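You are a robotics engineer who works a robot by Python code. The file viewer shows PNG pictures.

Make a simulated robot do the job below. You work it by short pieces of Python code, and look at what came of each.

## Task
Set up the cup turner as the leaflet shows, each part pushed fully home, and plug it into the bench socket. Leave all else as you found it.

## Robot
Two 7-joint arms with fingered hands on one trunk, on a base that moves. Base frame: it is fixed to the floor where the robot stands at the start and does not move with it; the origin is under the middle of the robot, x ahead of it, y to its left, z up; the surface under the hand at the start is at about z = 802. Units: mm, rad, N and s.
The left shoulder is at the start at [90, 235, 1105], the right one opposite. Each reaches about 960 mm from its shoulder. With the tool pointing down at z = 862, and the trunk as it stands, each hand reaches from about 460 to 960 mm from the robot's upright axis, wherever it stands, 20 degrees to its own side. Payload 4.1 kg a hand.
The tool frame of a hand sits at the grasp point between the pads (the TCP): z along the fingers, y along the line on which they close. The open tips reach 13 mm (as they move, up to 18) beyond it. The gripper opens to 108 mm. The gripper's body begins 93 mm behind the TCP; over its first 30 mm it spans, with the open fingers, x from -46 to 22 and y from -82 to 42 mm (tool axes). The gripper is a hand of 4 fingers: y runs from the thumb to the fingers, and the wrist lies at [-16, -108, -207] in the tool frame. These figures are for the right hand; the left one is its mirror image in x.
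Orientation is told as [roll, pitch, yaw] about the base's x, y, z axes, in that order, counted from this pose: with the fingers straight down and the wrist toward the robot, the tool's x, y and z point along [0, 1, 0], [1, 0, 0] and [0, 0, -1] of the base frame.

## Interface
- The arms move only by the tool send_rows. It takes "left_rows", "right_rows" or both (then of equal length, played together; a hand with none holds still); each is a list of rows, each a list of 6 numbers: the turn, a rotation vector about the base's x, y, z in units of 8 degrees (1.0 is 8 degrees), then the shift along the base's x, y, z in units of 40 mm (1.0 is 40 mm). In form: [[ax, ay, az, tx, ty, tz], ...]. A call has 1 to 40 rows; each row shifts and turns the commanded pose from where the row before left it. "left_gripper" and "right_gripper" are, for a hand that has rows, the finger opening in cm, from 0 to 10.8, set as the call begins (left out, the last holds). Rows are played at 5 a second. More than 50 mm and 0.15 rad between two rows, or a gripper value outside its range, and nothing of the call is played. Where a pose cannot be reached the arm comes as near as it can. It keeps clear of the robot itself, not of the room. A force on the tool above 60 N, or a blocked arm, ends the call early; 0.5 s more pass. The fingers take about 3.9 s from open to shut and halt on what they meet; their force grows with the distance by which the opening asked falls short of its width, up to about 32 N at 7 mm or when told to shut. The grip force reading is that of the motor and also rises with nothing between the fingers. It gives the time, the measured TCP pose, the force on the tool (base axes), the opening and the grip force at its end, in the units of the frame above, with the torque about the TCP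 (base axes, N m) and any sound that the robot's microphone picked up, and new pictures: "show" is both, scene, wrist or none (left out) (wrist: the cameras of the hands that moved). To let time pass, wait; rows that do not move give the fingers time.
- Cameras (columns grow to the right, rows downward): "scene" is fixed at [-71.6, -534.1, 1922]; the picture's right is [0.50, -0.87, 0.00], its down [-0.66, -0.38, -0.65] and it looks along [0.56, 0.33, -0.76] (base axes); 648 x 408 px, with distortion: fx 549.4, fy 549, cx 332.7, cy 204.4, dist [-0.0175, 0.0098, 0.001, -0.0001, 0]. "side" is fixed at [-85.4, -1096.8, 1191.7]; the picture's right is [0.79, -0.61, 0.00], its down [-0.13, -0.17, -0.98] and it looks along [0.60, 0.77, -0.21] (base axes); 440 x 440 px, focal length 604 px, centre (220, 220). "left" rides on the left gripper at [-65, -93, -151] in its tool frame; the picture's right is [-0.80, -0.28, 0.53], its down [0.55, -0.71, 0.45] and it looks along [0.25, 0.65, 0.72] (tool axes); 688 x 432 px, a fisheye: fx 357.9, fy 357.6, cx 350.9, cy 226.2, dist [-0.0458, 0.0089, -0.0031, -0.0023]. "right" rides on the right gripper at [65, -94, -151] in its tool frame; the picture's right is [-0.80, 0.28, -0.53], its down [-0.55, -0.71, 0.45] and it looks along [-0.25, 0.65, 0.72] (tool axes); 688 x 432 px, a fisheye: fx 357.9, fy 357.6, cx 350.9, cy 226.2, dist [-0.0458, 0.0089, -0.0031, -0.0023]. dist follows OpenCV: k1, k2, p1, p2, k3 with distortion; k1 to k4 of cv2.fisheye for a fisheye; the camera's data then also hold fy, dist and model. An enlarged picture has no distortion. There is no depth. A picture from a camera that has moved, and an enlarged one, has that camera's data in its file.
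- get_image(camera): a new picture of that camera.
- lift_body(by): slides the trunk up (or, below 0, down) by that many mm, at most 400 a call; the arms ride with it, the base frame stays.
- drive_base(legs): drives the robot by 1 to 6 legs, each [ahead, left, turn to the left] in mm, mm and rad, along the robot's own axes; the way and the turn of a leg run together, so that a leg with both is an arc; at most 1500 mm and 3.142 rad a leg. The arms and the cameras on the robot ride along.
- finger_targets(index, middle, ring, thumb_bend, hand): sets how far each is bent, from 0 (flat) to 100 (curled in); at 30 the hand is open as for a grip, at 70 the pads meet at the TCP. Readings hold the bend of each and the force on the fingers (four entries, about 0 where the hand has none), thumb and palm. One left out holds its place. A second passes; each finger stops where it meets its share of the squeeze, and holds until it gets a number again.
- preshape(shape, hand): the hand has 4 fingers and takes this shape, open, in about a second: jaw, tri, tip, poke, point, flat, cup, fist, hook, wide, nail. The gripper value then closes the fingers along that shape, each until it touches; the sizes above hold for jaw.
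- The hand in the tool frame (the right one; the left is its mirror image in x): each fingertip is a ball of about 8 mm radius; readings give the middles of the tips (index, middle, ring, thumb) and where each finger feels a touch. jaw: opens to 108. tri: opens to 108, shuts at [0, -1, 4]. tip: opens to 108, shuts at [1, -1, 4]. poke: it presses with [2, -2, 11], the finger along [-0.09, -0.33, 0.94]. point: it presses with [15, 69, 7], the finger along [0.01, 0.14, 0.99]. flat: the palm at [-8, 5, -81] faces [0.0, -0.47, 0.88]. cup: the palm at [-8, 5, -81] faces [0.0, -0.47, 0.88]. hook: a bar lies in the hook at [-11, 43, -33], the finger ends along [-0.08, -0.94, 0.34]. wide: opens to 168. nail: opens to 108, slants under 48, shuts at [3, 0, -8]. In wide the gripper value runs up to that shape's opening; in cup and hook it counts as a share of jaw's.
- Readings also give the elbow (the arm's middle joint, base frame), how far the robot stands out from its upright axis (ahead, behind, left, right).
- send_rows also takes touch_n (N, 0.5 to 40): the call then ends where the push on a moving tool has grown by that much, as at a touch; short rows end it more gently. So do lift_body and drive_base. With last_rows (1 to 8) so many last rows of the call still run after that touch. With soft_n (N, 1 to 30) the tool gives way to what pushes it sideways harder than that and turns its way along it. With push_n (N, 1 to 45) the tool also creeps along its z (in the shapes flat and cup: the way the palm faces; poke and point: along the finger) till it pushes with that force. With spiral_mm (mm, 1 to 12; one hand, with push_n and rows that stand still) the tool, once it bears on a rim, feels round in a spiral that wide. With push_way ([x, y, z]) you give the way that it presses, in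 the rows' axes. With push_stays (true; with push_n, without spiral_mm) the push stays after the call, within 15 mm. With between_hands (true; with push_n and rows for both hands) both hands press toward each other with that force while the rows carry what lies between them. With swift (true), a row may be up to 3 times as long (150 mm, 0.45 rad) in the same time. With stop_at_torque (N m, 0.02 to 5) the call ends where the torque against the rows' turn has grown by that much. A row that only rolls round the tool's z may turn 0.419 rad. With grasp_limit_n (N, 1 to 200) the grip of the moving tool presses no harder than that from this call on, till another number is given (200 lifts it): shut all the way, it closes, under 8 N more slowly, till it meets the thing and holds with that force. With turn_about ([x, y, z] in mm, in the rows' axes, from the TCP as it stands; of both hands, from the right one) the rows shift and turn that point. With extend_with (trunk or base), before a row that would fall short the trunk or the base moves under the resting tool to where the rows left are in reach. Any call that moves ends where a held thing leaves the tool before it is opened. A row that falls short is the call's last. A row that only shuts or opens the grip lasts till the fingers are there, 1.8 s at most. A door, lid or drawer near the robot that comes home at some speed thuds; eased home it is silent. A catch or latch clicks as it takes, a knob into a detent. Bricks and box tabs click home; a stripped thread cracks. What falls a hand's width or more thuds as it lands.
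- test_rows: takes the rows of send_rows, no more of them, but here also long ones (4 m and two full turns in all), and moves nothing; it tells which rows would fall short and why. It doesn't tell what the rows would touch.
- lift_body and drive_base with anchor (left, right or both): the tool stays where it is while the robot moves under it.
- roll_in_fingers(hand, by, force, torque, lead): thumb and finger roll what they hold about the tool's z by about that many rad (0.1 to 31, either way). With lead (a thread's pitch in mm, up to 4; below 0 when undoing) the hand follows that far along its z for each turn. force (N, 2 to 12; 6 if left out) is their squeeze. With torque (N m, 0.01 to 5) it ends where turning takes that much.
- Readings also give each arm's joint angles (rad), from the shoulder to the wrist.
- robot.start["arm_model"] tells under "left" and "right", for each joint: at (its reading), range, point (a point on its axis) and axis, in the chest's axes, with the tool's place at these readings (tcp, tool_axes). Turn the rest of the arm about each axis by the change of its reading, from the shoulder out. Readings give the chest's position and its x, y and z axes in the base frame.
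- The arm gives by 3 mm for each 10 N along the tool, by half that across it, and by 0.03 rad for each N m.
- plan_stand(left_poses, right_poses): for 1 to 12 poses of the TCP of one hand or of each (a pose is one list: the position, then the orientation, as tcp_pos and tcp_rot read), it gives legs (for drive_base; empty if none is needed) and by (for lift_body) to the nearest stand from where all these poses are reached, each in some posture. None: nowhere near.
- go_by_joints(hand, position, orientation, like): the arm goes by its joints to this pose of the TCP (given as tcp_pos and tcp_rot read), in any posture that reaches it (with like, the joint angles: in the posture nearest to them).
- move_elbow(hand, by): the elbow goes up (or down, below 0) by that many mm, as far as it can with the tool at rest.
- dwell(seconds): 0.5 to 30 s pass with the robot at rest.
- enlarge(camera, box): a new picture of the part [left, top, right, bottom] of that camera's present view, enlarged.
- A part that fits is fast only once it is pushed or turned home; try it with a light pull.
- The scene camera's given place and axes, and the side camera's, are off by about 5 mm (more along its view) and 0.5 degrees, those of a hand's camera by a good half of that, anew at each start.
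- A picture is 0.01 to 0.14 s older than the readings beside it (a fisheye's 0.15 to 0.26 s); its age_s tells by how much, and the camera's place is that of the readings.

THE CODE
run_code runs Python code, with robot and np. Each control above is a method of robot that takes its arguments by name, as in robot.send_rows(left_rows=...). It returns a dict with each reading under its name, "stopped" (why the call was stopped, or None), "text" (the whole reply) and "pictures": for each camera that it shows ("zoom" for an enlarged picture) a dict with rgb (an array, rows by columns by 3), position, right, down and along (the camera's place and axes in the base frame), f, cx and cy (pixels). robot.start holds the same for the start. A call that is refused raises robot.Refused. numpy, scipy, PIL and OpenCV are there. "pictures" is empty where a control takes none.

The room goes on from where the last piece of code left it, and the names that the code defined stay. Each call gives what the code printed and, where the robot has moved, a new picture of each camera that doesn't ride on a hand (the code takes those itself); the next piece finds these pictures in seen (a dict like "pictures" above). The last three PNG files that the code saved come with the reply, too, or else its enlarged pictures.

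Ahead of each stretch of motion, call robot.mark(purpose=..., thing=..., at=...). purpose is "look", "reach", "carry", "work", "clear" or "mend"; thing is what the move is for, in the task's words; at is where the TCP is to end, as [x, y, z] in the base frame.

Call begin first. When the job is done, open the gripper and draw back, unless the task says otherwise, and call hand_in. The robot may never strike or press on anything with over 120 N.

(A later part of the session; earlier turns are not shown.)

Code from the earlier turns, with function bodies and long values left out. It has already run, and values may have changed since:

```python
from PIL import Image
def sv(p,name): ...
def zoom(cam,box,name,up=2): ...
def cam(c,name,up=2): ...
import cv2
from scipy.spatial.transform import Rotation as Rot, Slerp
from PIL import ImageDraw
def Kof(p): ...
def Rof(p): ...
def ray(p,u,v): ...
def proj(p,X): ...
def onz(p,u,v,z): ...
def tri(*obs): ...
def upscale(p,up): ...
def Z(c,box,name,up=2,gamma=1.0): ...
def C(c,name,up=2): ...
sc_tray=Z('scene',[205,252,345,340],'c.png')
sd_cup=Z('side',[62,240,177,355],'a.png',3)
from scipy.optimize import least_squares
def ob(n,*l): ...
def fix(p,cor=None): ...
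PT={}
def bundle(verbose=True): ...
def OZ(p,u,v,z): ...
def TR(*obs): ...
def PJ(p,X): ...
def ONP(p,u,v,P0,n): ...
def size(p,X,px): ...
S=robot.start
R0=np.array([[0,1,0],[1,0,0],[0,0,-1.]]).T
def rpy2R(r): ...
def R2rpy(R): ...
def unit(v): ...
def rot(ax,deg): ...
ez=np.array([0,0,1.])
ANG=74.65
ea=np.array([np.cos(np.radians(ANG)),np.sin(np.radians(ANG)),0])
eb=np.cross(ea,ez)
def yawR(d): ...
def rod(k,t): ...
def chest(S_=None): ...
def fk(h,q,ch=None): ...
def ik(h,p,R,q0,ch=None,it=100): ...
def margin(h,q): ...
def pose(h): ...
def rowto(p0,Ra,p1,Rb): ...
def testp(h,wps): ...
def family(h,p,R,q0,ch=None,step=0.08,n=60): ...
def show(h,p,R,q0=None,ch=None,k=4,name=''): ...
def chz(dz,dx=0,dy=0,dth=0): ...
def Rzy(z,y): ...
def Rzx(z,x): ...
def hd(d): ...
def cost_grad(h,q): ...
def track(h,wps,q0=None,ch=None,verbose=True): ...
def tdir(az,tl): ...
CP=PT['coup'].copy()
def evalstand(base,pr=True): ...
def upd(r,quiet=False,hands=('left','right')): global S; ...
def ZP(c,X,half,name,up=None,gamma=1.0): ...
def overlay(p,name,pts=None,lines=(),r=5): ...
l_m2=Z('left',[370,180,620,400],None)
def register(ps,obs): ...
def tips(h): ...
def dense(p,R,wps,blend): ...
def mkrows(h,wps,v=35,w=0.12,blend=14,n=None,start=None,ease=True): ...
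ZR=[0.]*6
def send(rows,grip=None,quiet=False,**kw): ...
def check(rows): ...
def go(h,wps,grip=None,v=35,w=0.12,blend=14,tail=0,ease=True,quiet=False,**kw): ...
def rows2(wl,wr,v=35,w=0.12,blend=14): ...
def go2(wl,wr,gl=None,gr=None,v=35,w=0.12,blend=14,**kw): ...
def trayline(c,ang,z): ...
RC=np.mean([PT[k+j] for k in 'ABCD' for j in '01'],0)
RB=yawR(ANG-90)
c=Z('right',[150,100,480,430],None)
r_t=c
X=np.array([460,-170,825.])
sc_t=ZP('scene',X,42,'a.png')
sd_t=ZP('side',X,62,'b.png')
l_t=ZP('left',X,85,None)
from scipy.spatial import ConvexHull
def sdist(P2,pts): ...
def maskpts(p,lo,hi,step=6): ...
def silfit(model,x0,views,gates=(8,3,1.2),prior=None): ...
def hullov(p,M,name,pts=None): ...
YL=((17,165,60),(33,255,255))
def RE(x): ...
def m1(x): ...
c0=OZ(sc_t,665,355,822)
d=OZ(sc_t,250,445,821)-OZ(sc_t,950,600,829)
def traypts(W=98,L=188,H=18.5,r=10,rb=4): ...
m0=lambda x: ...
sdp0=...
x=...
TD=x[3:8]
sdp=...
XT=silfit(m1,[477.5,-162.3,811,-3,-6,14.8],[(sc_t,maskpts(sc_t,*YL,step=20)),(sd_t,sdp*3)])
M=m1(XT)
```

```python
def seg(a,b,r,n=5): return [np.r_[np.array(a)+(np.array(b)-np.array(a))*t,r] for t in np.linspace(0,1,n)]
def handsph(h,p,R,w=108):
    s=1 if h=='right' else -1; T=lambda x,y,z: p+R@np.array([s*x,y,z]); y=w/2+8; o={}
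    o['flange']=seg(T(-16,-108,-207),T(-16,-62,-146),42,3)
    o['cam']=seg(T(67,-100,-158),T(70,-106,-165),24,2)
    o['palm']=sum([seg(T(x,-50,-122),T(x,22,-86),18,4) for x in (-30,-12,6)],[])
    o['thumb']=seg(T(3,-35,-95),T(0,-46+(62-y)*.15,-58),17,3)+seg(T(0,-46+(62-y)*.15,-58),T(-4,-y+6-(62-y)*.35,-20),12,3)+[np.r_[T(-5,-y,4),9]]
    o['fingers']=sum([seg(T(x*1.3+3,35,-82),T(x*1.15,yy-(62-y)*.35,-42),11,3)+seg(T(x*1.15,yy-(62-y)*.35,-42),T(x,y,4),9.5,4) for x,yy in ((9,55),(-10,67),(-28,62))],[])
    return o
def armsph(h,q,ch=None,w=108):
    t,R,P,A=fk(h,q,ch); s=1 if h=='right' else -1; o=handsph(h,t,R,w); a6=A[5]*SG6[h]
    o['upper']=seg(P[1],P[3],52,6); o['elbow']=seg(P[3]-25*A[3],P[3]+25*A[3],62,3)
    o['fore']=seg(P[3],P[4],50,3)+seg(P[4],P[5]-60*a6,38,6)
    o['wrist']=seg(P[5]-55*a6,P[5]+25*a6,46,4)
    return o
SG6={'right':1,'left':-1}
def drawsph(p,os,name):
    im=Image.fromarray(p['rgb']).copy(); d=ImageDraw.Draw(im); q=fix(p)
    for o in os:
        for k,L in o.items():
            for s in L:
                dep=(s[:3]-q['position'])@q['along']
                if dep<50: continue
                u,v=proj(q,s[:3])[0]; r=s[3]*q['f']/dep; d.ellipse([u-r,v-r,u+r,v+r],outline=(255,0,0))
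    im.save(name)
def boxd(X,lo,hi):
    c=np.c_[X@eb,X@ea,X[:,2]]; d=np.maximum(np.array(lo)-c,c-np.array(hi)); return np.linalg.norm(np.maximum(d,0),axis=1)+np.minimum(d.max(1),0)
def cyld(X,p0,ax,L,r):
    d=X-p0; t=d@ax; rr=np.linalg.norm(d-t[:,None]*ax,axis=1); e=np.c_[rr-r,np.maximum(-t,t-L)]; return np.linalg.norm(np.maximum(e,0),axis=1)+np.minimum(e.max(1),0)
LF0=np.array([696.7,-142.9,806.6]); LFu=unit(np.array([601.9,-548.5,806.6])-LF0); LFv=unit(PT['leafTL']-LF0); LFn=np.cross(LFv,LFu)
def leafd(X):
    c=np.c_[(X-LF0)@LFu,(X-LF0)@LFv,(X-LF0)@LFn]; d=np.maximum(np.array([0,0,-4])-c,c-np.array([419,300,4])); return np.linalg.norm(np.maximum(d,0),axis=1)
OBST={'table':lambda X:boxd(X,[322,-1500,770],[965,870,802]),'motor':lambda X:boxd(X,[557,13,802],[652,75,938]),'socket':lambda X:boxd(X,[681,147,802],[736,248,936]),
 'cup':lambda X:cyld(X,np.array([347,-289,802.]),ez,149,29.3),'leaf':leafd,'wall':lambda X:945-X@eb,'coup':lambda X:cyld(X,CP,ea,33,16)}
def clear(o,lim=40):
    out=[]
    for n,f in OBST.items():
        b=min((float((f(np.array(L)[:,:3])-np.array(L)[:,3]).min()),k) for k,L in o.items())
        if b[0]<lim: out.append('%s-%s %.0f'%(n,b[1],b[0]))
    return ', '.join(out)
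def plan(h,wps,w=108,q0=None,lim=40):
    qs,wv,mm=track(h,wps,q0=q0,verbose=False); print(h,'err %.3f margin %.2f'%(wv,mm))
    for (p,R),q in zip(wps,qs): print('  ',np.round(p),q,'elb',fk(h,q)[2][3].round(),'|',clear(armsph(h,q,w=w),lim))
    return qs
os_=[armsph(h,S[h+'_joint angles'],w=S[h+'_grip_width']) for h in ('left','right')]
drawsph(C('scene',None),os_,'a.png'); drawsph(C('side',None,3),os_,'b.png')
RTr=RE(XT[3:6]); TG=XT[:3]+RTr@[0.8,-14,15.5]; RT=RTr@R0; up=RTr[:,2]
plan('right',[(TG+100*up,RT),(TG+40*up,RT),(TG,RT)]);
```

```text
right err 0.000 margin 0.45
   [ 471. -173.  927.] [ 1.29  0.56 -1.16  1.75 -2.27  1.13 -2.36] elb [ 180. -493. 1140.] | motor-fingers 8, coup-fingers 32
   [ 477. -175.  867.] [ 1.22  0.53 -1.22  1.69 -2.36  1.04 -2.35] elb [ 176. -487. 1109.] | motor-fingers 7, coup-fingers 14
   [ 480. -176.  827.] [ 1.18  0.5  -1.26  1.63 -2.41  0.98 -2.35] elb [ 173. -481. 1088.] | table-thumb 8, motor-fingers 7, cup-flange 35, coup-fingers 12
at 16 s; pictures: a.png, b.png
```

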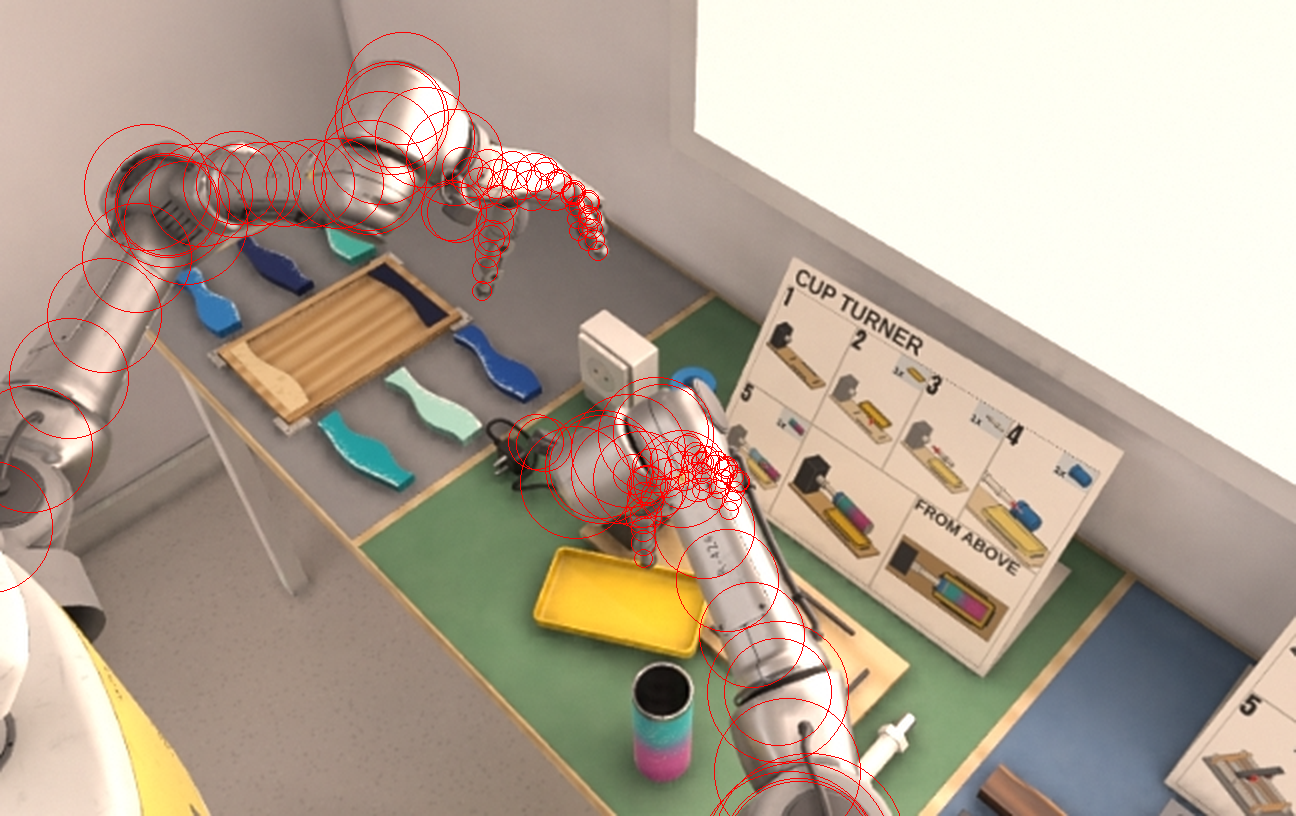

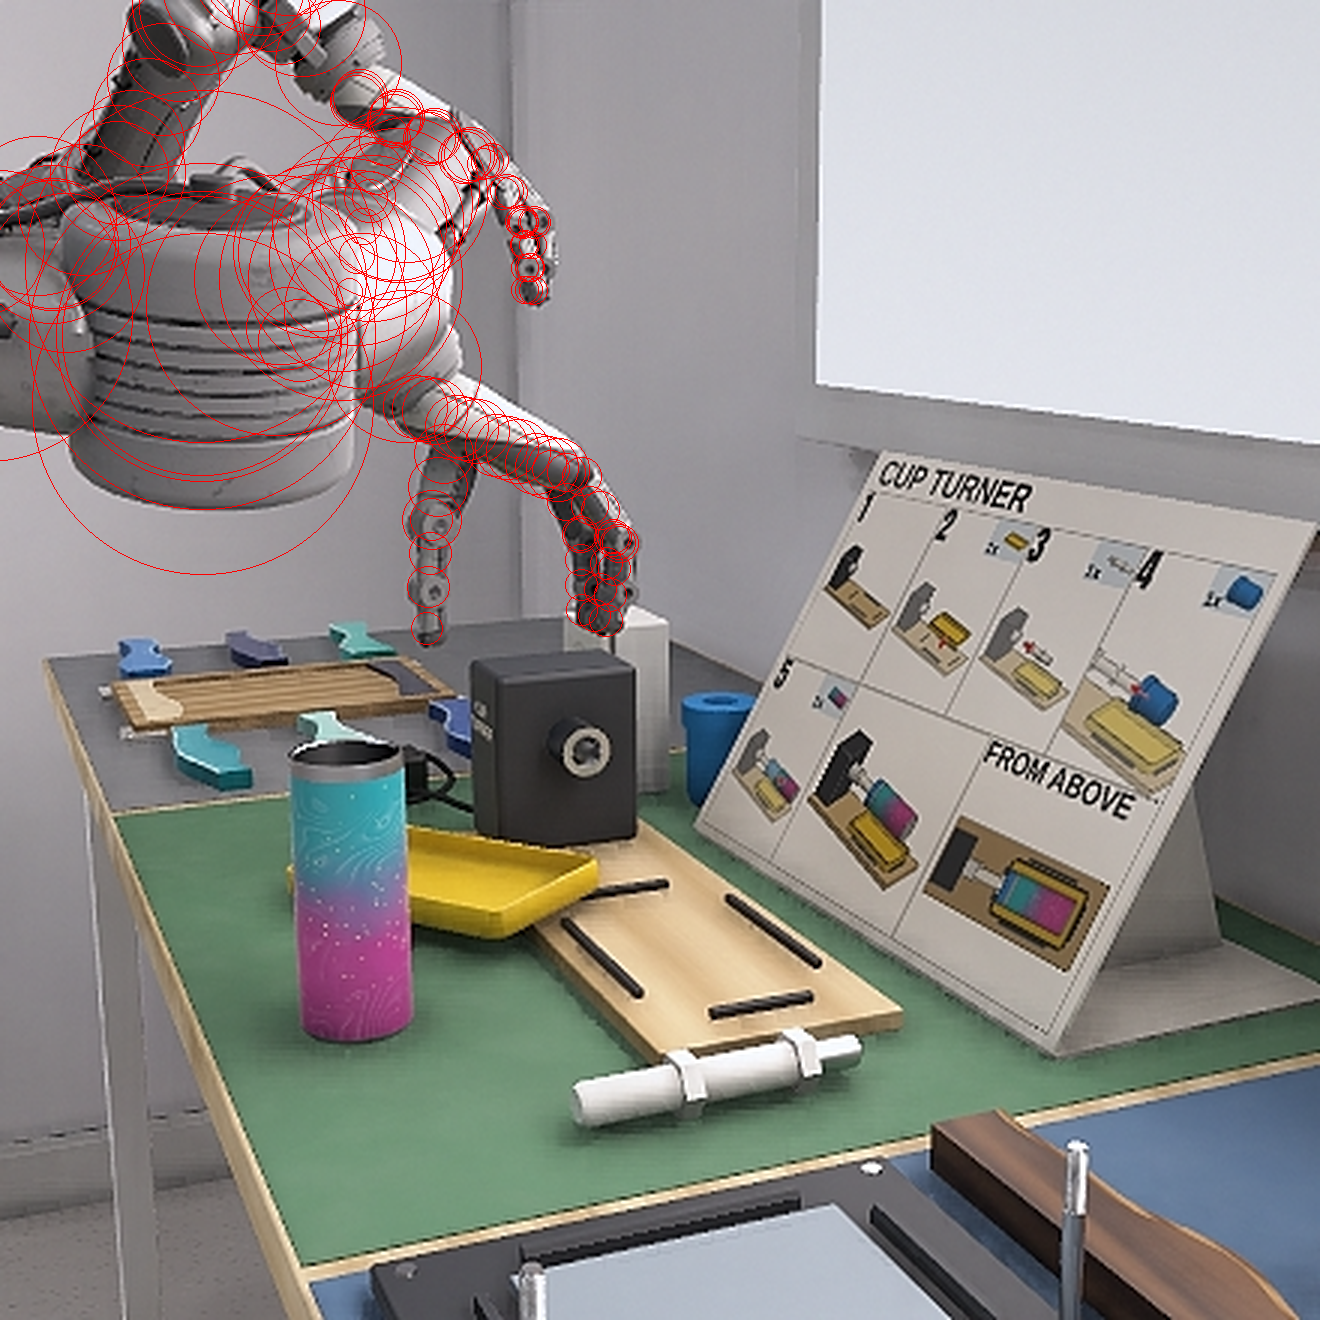

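```python
TG=XT[:3]+RTr@[0.5,-15,15.5]
robot.mark(purpose='mend',thing='tray',at=[float(x) for x in TG])
go('right',[(TG+125*up-12*RTr[:,1],RT),(TG+70*up-3*RTr[:,1],RT),(TG+22*up,RT)],grip=10.8,v=24,w=0.1,blend=14,tail=1)
p,R=pose('right'); print('err',(p-TG-22*up)@RTr,np.degrees(Rot.from_matrix(R@RT.T).as_rotvec()))
b=ZP('side',TG+[20,0,30],62,None); hullov(b,M,'b.png',tips('right'))
c=Z('right',[150,100,480,430],None); hullov(c,M,'c.png',tips('right'))
```

```text
clock: 19.0
right_tcp_pos: [480.2, -175.9, 848.5]
right_tcp_rot: [-0.058, -0.076, 0.253]
right_wrist_force: [0.2, 0.4, 0.7]
right_wrist_torque: [0.0, 0.03, -0.01]
right_grip_width: 103.7
right_grip_force: 0.0
right_finger forces: [0.0, 0.0, 0.0, 0.0, 0.1, 0.0]
right_fingertips: [[9.2, 61.4, 3.9], [-9.8, 61.1, 3.9], [-28.5, 61.5, -0.1], [-7.0, -60.3, 2.4]]
right_joint angles: [1.152, 0.508, -1.176, 1.676, -2.41, 1.063, -2.395]
right_elbow: [164.9, -485.8, 1082.5]
right joints allow a turn about the tool's z of: [6.283, -0.349]
robot x, y, heading: [-93.3, -0.4, -0.452]
chest position: [-85.9, 0.0, 1192.0]
err [ 2.01 -0.06 -0.78] [-0.07  0.15 -0.23]
at 19 s; pictures: scene, side, b.png, c.png
```

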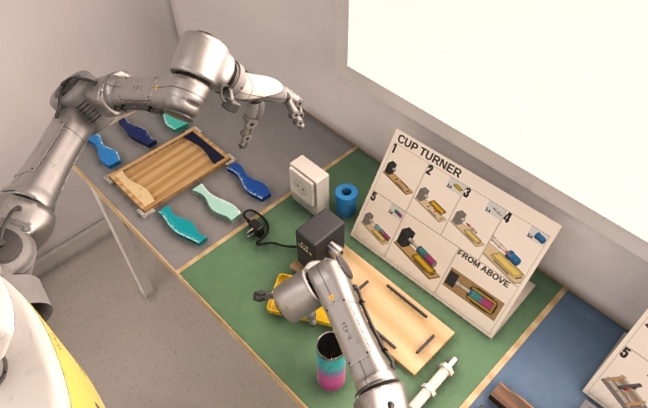

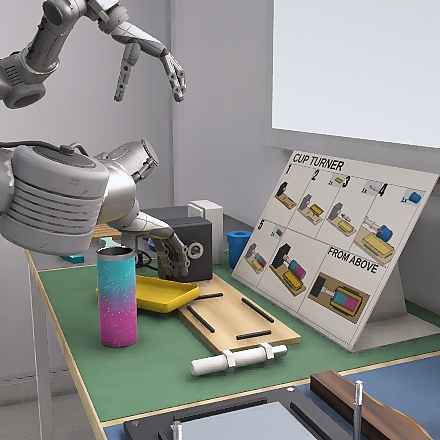

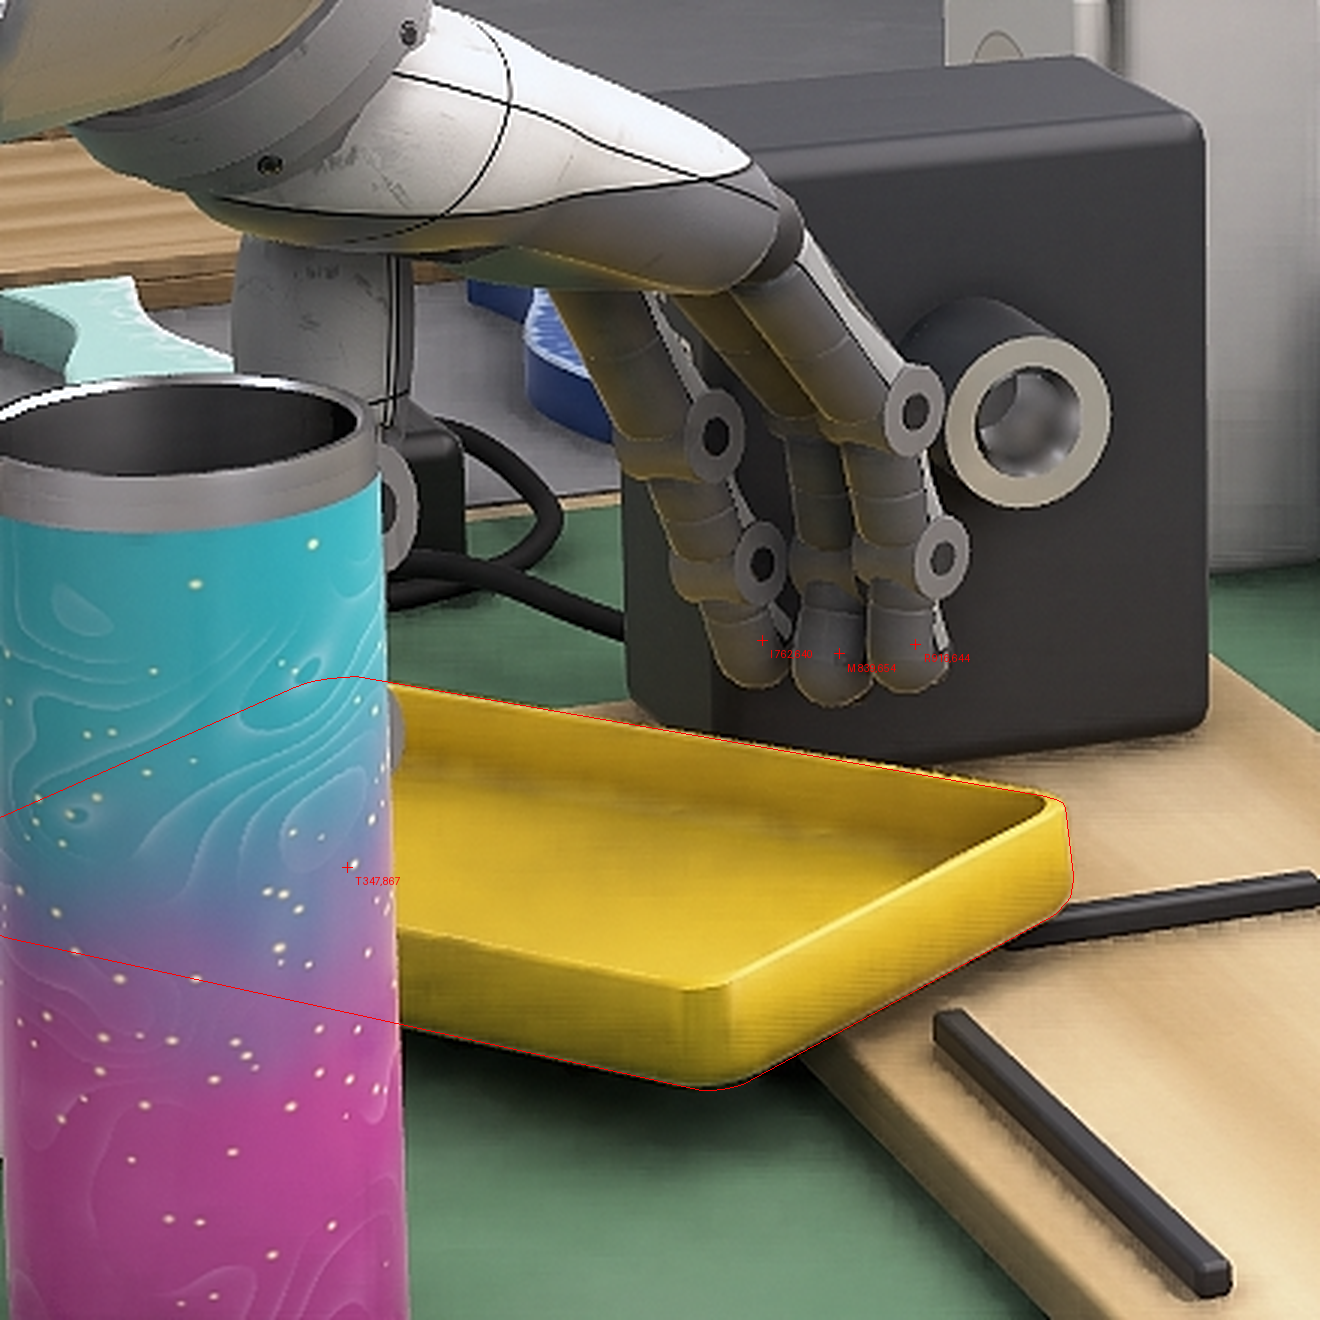

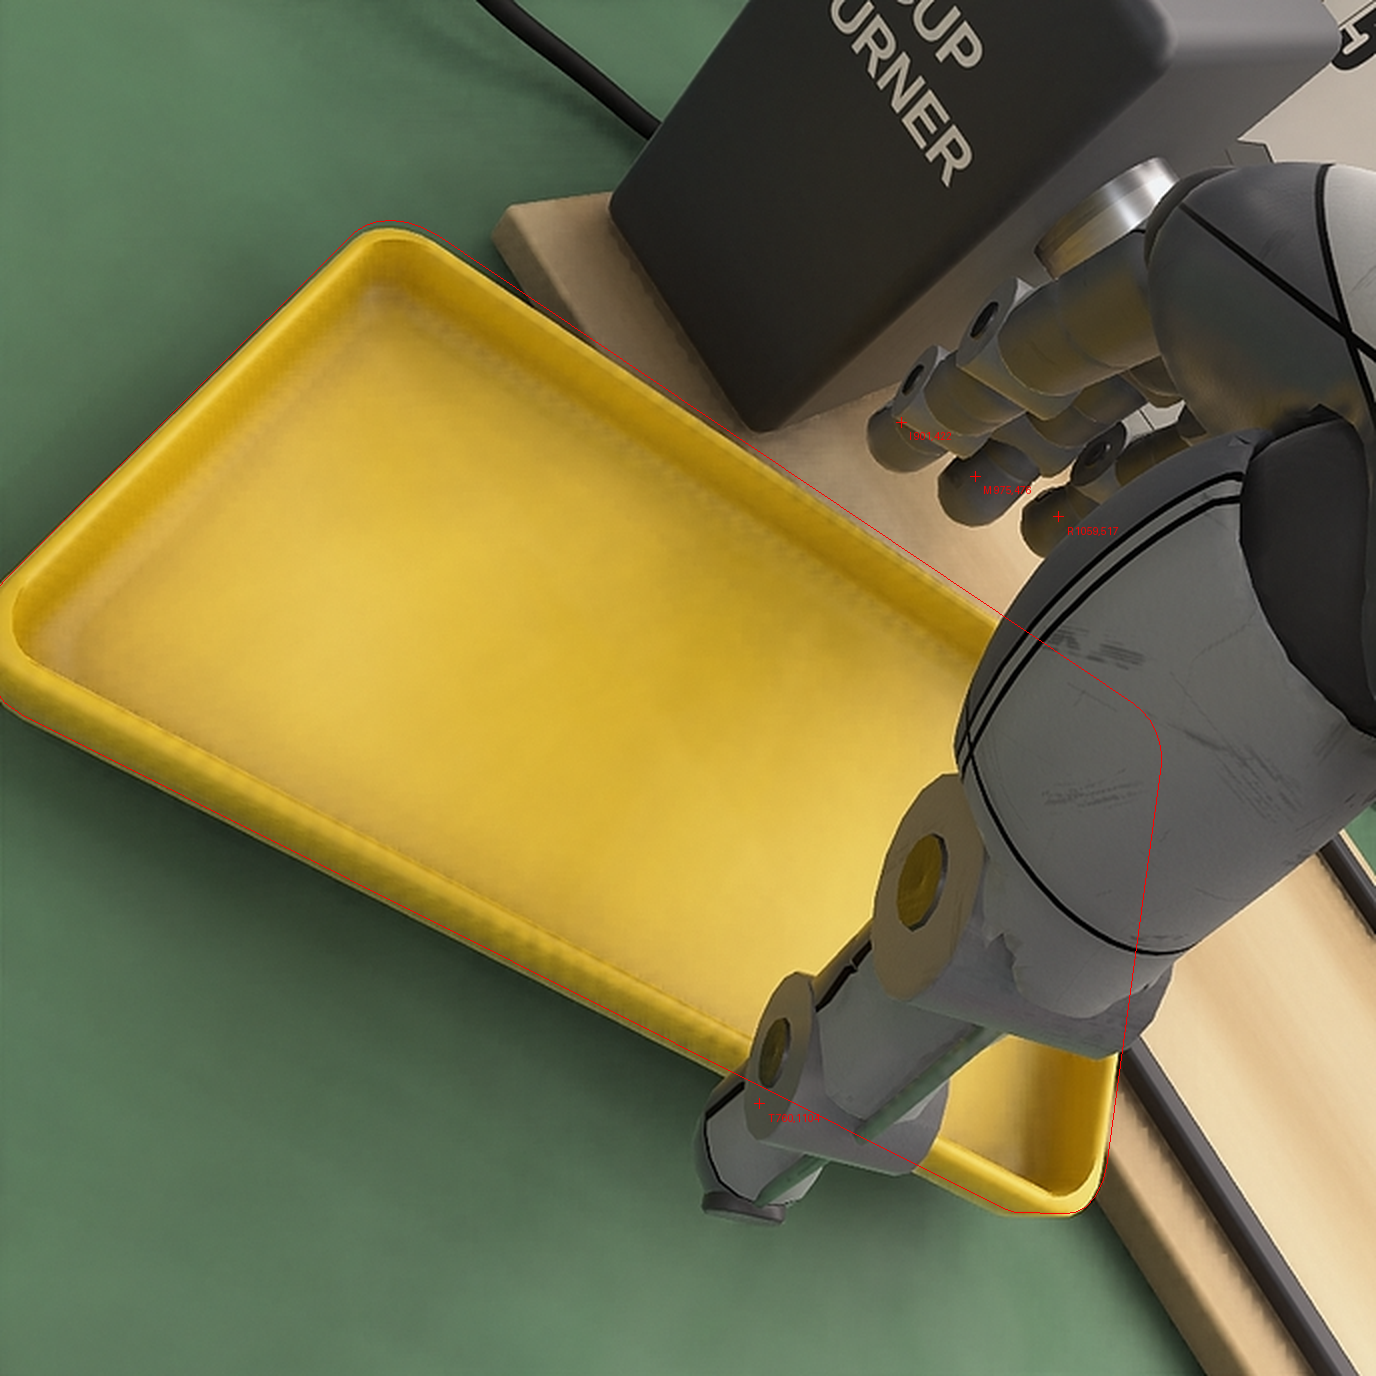

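```python
go('right',[(TG-1.0*up-0.3*RTr[:,0],RT)],v=10,touch_n=4,quiet=True); p,R=pose('right'); print(S['stopped'],'err',(p-TG)@RTr,S['right_finger forces'])
if not S['stopped']:
    dz=max(0,(p-TG)@up)
    r=send({'right':[rowto(p,R,p-dz*up,R)]+[ZR]*4},{'right':8.5},grasp_limit_n=18)
p,R=pose('right')
if 'right_touch' in r: print('touch in tray frame',[((p+R@np.array(t)-XT[:3])@RTr).round(1) for t in r['right_touch'] if t is not None and len(t)==3])
b=ZP('side',TG+[20,0,30],62,None); hullov(b,M,'b.png',tips('right'))
c=Z('right',[150,100,480,430],None); hullov(c,M,'c.png',tips('right'))
```

```text
None err [-0.81  0.97 -0.5 ] [0.2, 0.0, 0.1, 0.0, 0.0, 0.1]
clock: 22.5
right_tcp_pos: [479.2, -176.4, 826.4]
right_tcp_rot: [-0.055, -0.084, 0.261]
right_wrist_force: [0.6, 0.0, -0.9]
right_mean force: [0.01, -0.09, 0.13]
right_wrist_torque: [0.0, 0.02, -0.01]
right_grip_width: 96.7
right_grip_force: 18.5
right_finger forces: [11.0, 3.8, 3.0, 0.0, 17.8, 0.0]
right_fingertips: [[8.9, 56.1, 3.7], [-10.5, 55.9, 3.7], [-27.9, 55.4, 0.2], [-6.3, -54.1, 3.6]]
right_touch: [[9.1, 49.5, -2.4], [-10.4, 49.9, 4.2], [-26.4, 50.6, -0.5], [-5.8, -47.8, -2.7]]
right_joint angles: [1.122, 0.503, -1.197, 1.658, -2.445, 1.018, -2.396]
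right_elbow: [161.2, -484.5, 1072.0]
right joints allow a turn about the tool's z of: [6.283, -0.349]
robot x, y, heading: [-93.3, -0.4, -0.452]
chest position: [-85.9, 0.0, 1192.0]
touch in tray frame [array([49.1, -4.7, 17.5]), array([ 49.6, -24.2,  10.8]), array([ 50.4, -40.2,  15.5]), array([-48.1, -20. ,  17.2])]
at 22 s; pictures: scene, side, b.png, c.png
```

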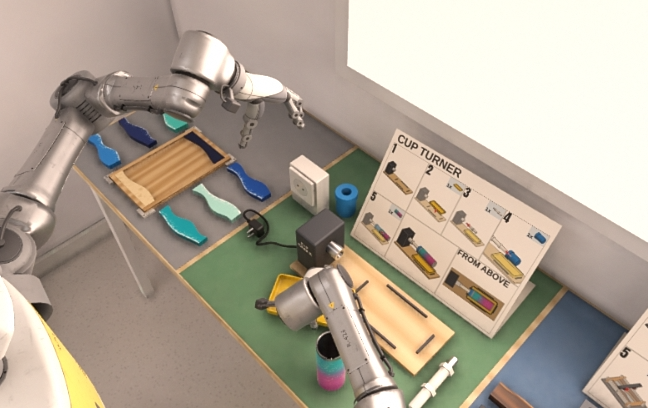

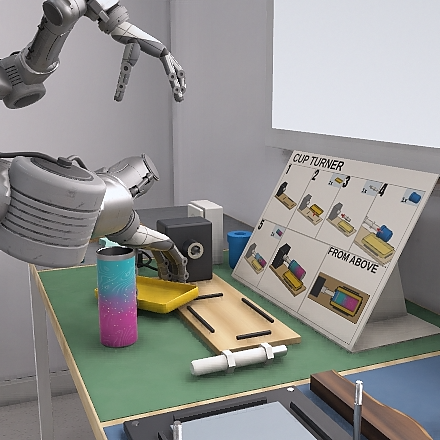

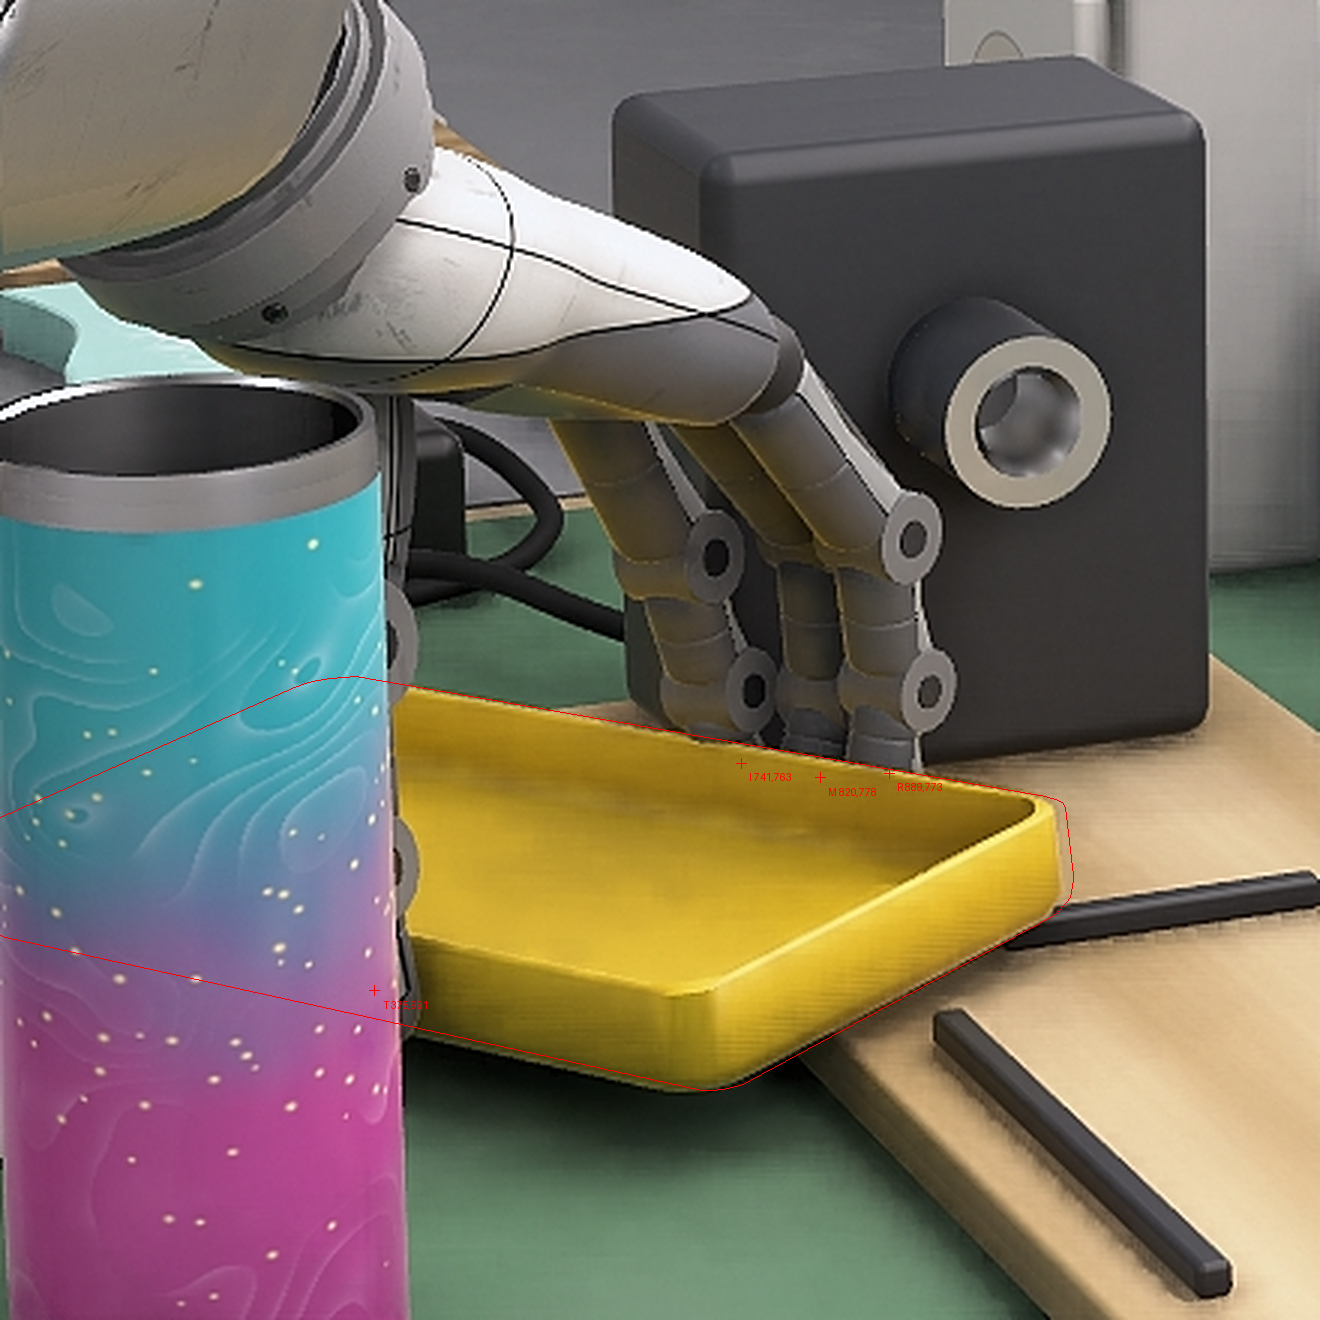

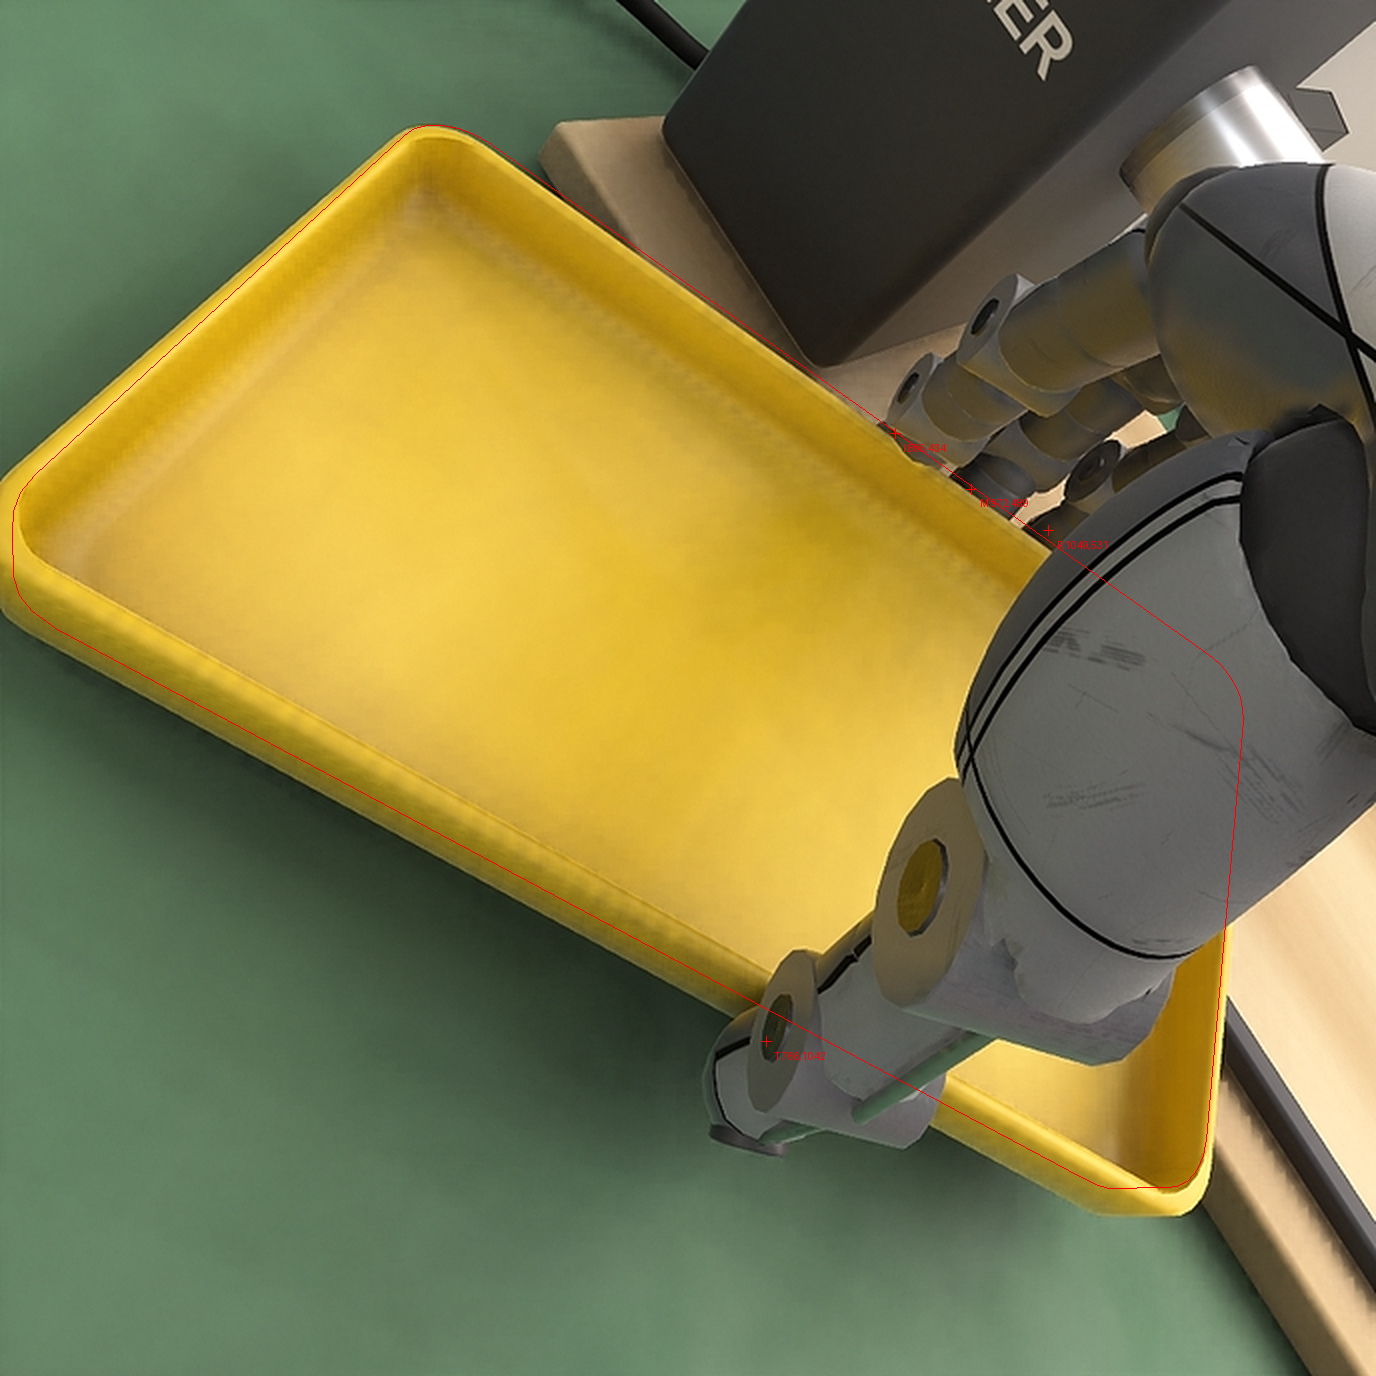

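```python
p,R=pose('right'); Mt=(M-2*RTr[:,0]-p)@R
TP=RC*[1,1,0]-14*ea+1.2*eb+[0,0,813.3+15]
v=RTr[:,1]
W=[(p+[0,0,20],R),(p+[0,0,24]-70*v,R),(TP+35*ea-22*eb+[0,0,27],yawR(0)),(TP+[0,0,22],RB),(TP+[0,0,12],RB)]
P,Q=dense(p,R,W,10)
for i in range(0,len(P),25):
    Ri=Rot.from_quat(Q[i]).as_matrix(); o=handsph('right',P[i],Ri,97); Mi=Mt@Ri.T+P[i]; o['tray']=np.c_[np.vstack([Mi]+[Mi*t+np.roll(Mi,35,0)*(1-t) for t in (.2,.4,.6,.8)]),np.zeros(5*len(Mi))]
    print(P[i].round(),clear(o,30))
```

```text
[ 479. -176.  826.] table-tray 0, motor-fingers 11, coup-fingers 15
[ 481. -183.  845.] table-tray 19, motor-fingers 17, coup-fingers 10
[ 487. -205.  850.] table-tray 24, motor-tray 25, coup-fingers 17
[ 493. -230.  853.] table-tray 27, motor-tray 27, cup-flange 27, coup-fingers 28
[ 500. -252.  854.] table-tray 30, motor-tray 19, cup-flange 29
[ 507. -272.  855.] motor-tray 27
[ 514. -292.  855.] coup-tray 26
[ 521. -310.  855.] 
[ 525. -323.  854.] 
[ 528. -336.  852.] 
[ 532. -347.  848.]
at 22 s; pictures: none, as the robot has not moved
```

```python
robot.mark(purpose='carry',thing='tray',at=[float(x) for x in TP])
go('right',W,v=20,w=0.08,blend=10,tail=1)
p,R=pose('right'); Mh=traypts(*TD)@rot(ez,ANG-90).T+RC*[1,1,0]+[0,0,p[2]-15]
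a=ZP('scene',RC,50,None); hullov(a,Mh,'a.png',PT)
b=ZP('side',RC,70,None); hullov(b,Mh,'b.png',PT)
c=Z('right',[130,100,480,430],None); hullov(c,Mh,'c.png',PT)
```

```text
clock: 26.0
right_tcp_pos: [530.4, -350.2, 840.1]
right_tcp_rot: [-0.003, 0.003, -0.267]
right_wrist_force: [-0.2, -1.0, -0.5]
right_wrist_torque: [-0.01, -0.03, -0.01]
right_grip_width: 95.8
right_grip_force: 17.8
right_finger forces: [10.1, 3.5, 2.7, 0.0, 16.5, 0.0]
right_fingertips: [[8.8, 55.2, 3.4], [-10.4, 55.8, 3.8], [-26.6, 54.8, -0.2], [-6.3, -54.1, 3.6]]
right_touch: [[8.6, 50.3, -1.6], [-9.8, 50.1, 4.3], [-27.2, 48.8, 0.5], [-5.4, -48.1, -1.8]]
right_joint angles: [1.157, 0.623, -1.129, 1.391, -2.337, 1.093, -2.238]
right_elbow: [143.6, -518.7, 1102.5]
right joints allow a turn about the tool's z of: [1.92, -0.524]
robot x, y, heading: [-93.3, -0.4, -0.452]
chest position: [-86.6, -0.4, 1192.0]
at 26 s; pictures: scene, side, a.png, b.png, c.png
```

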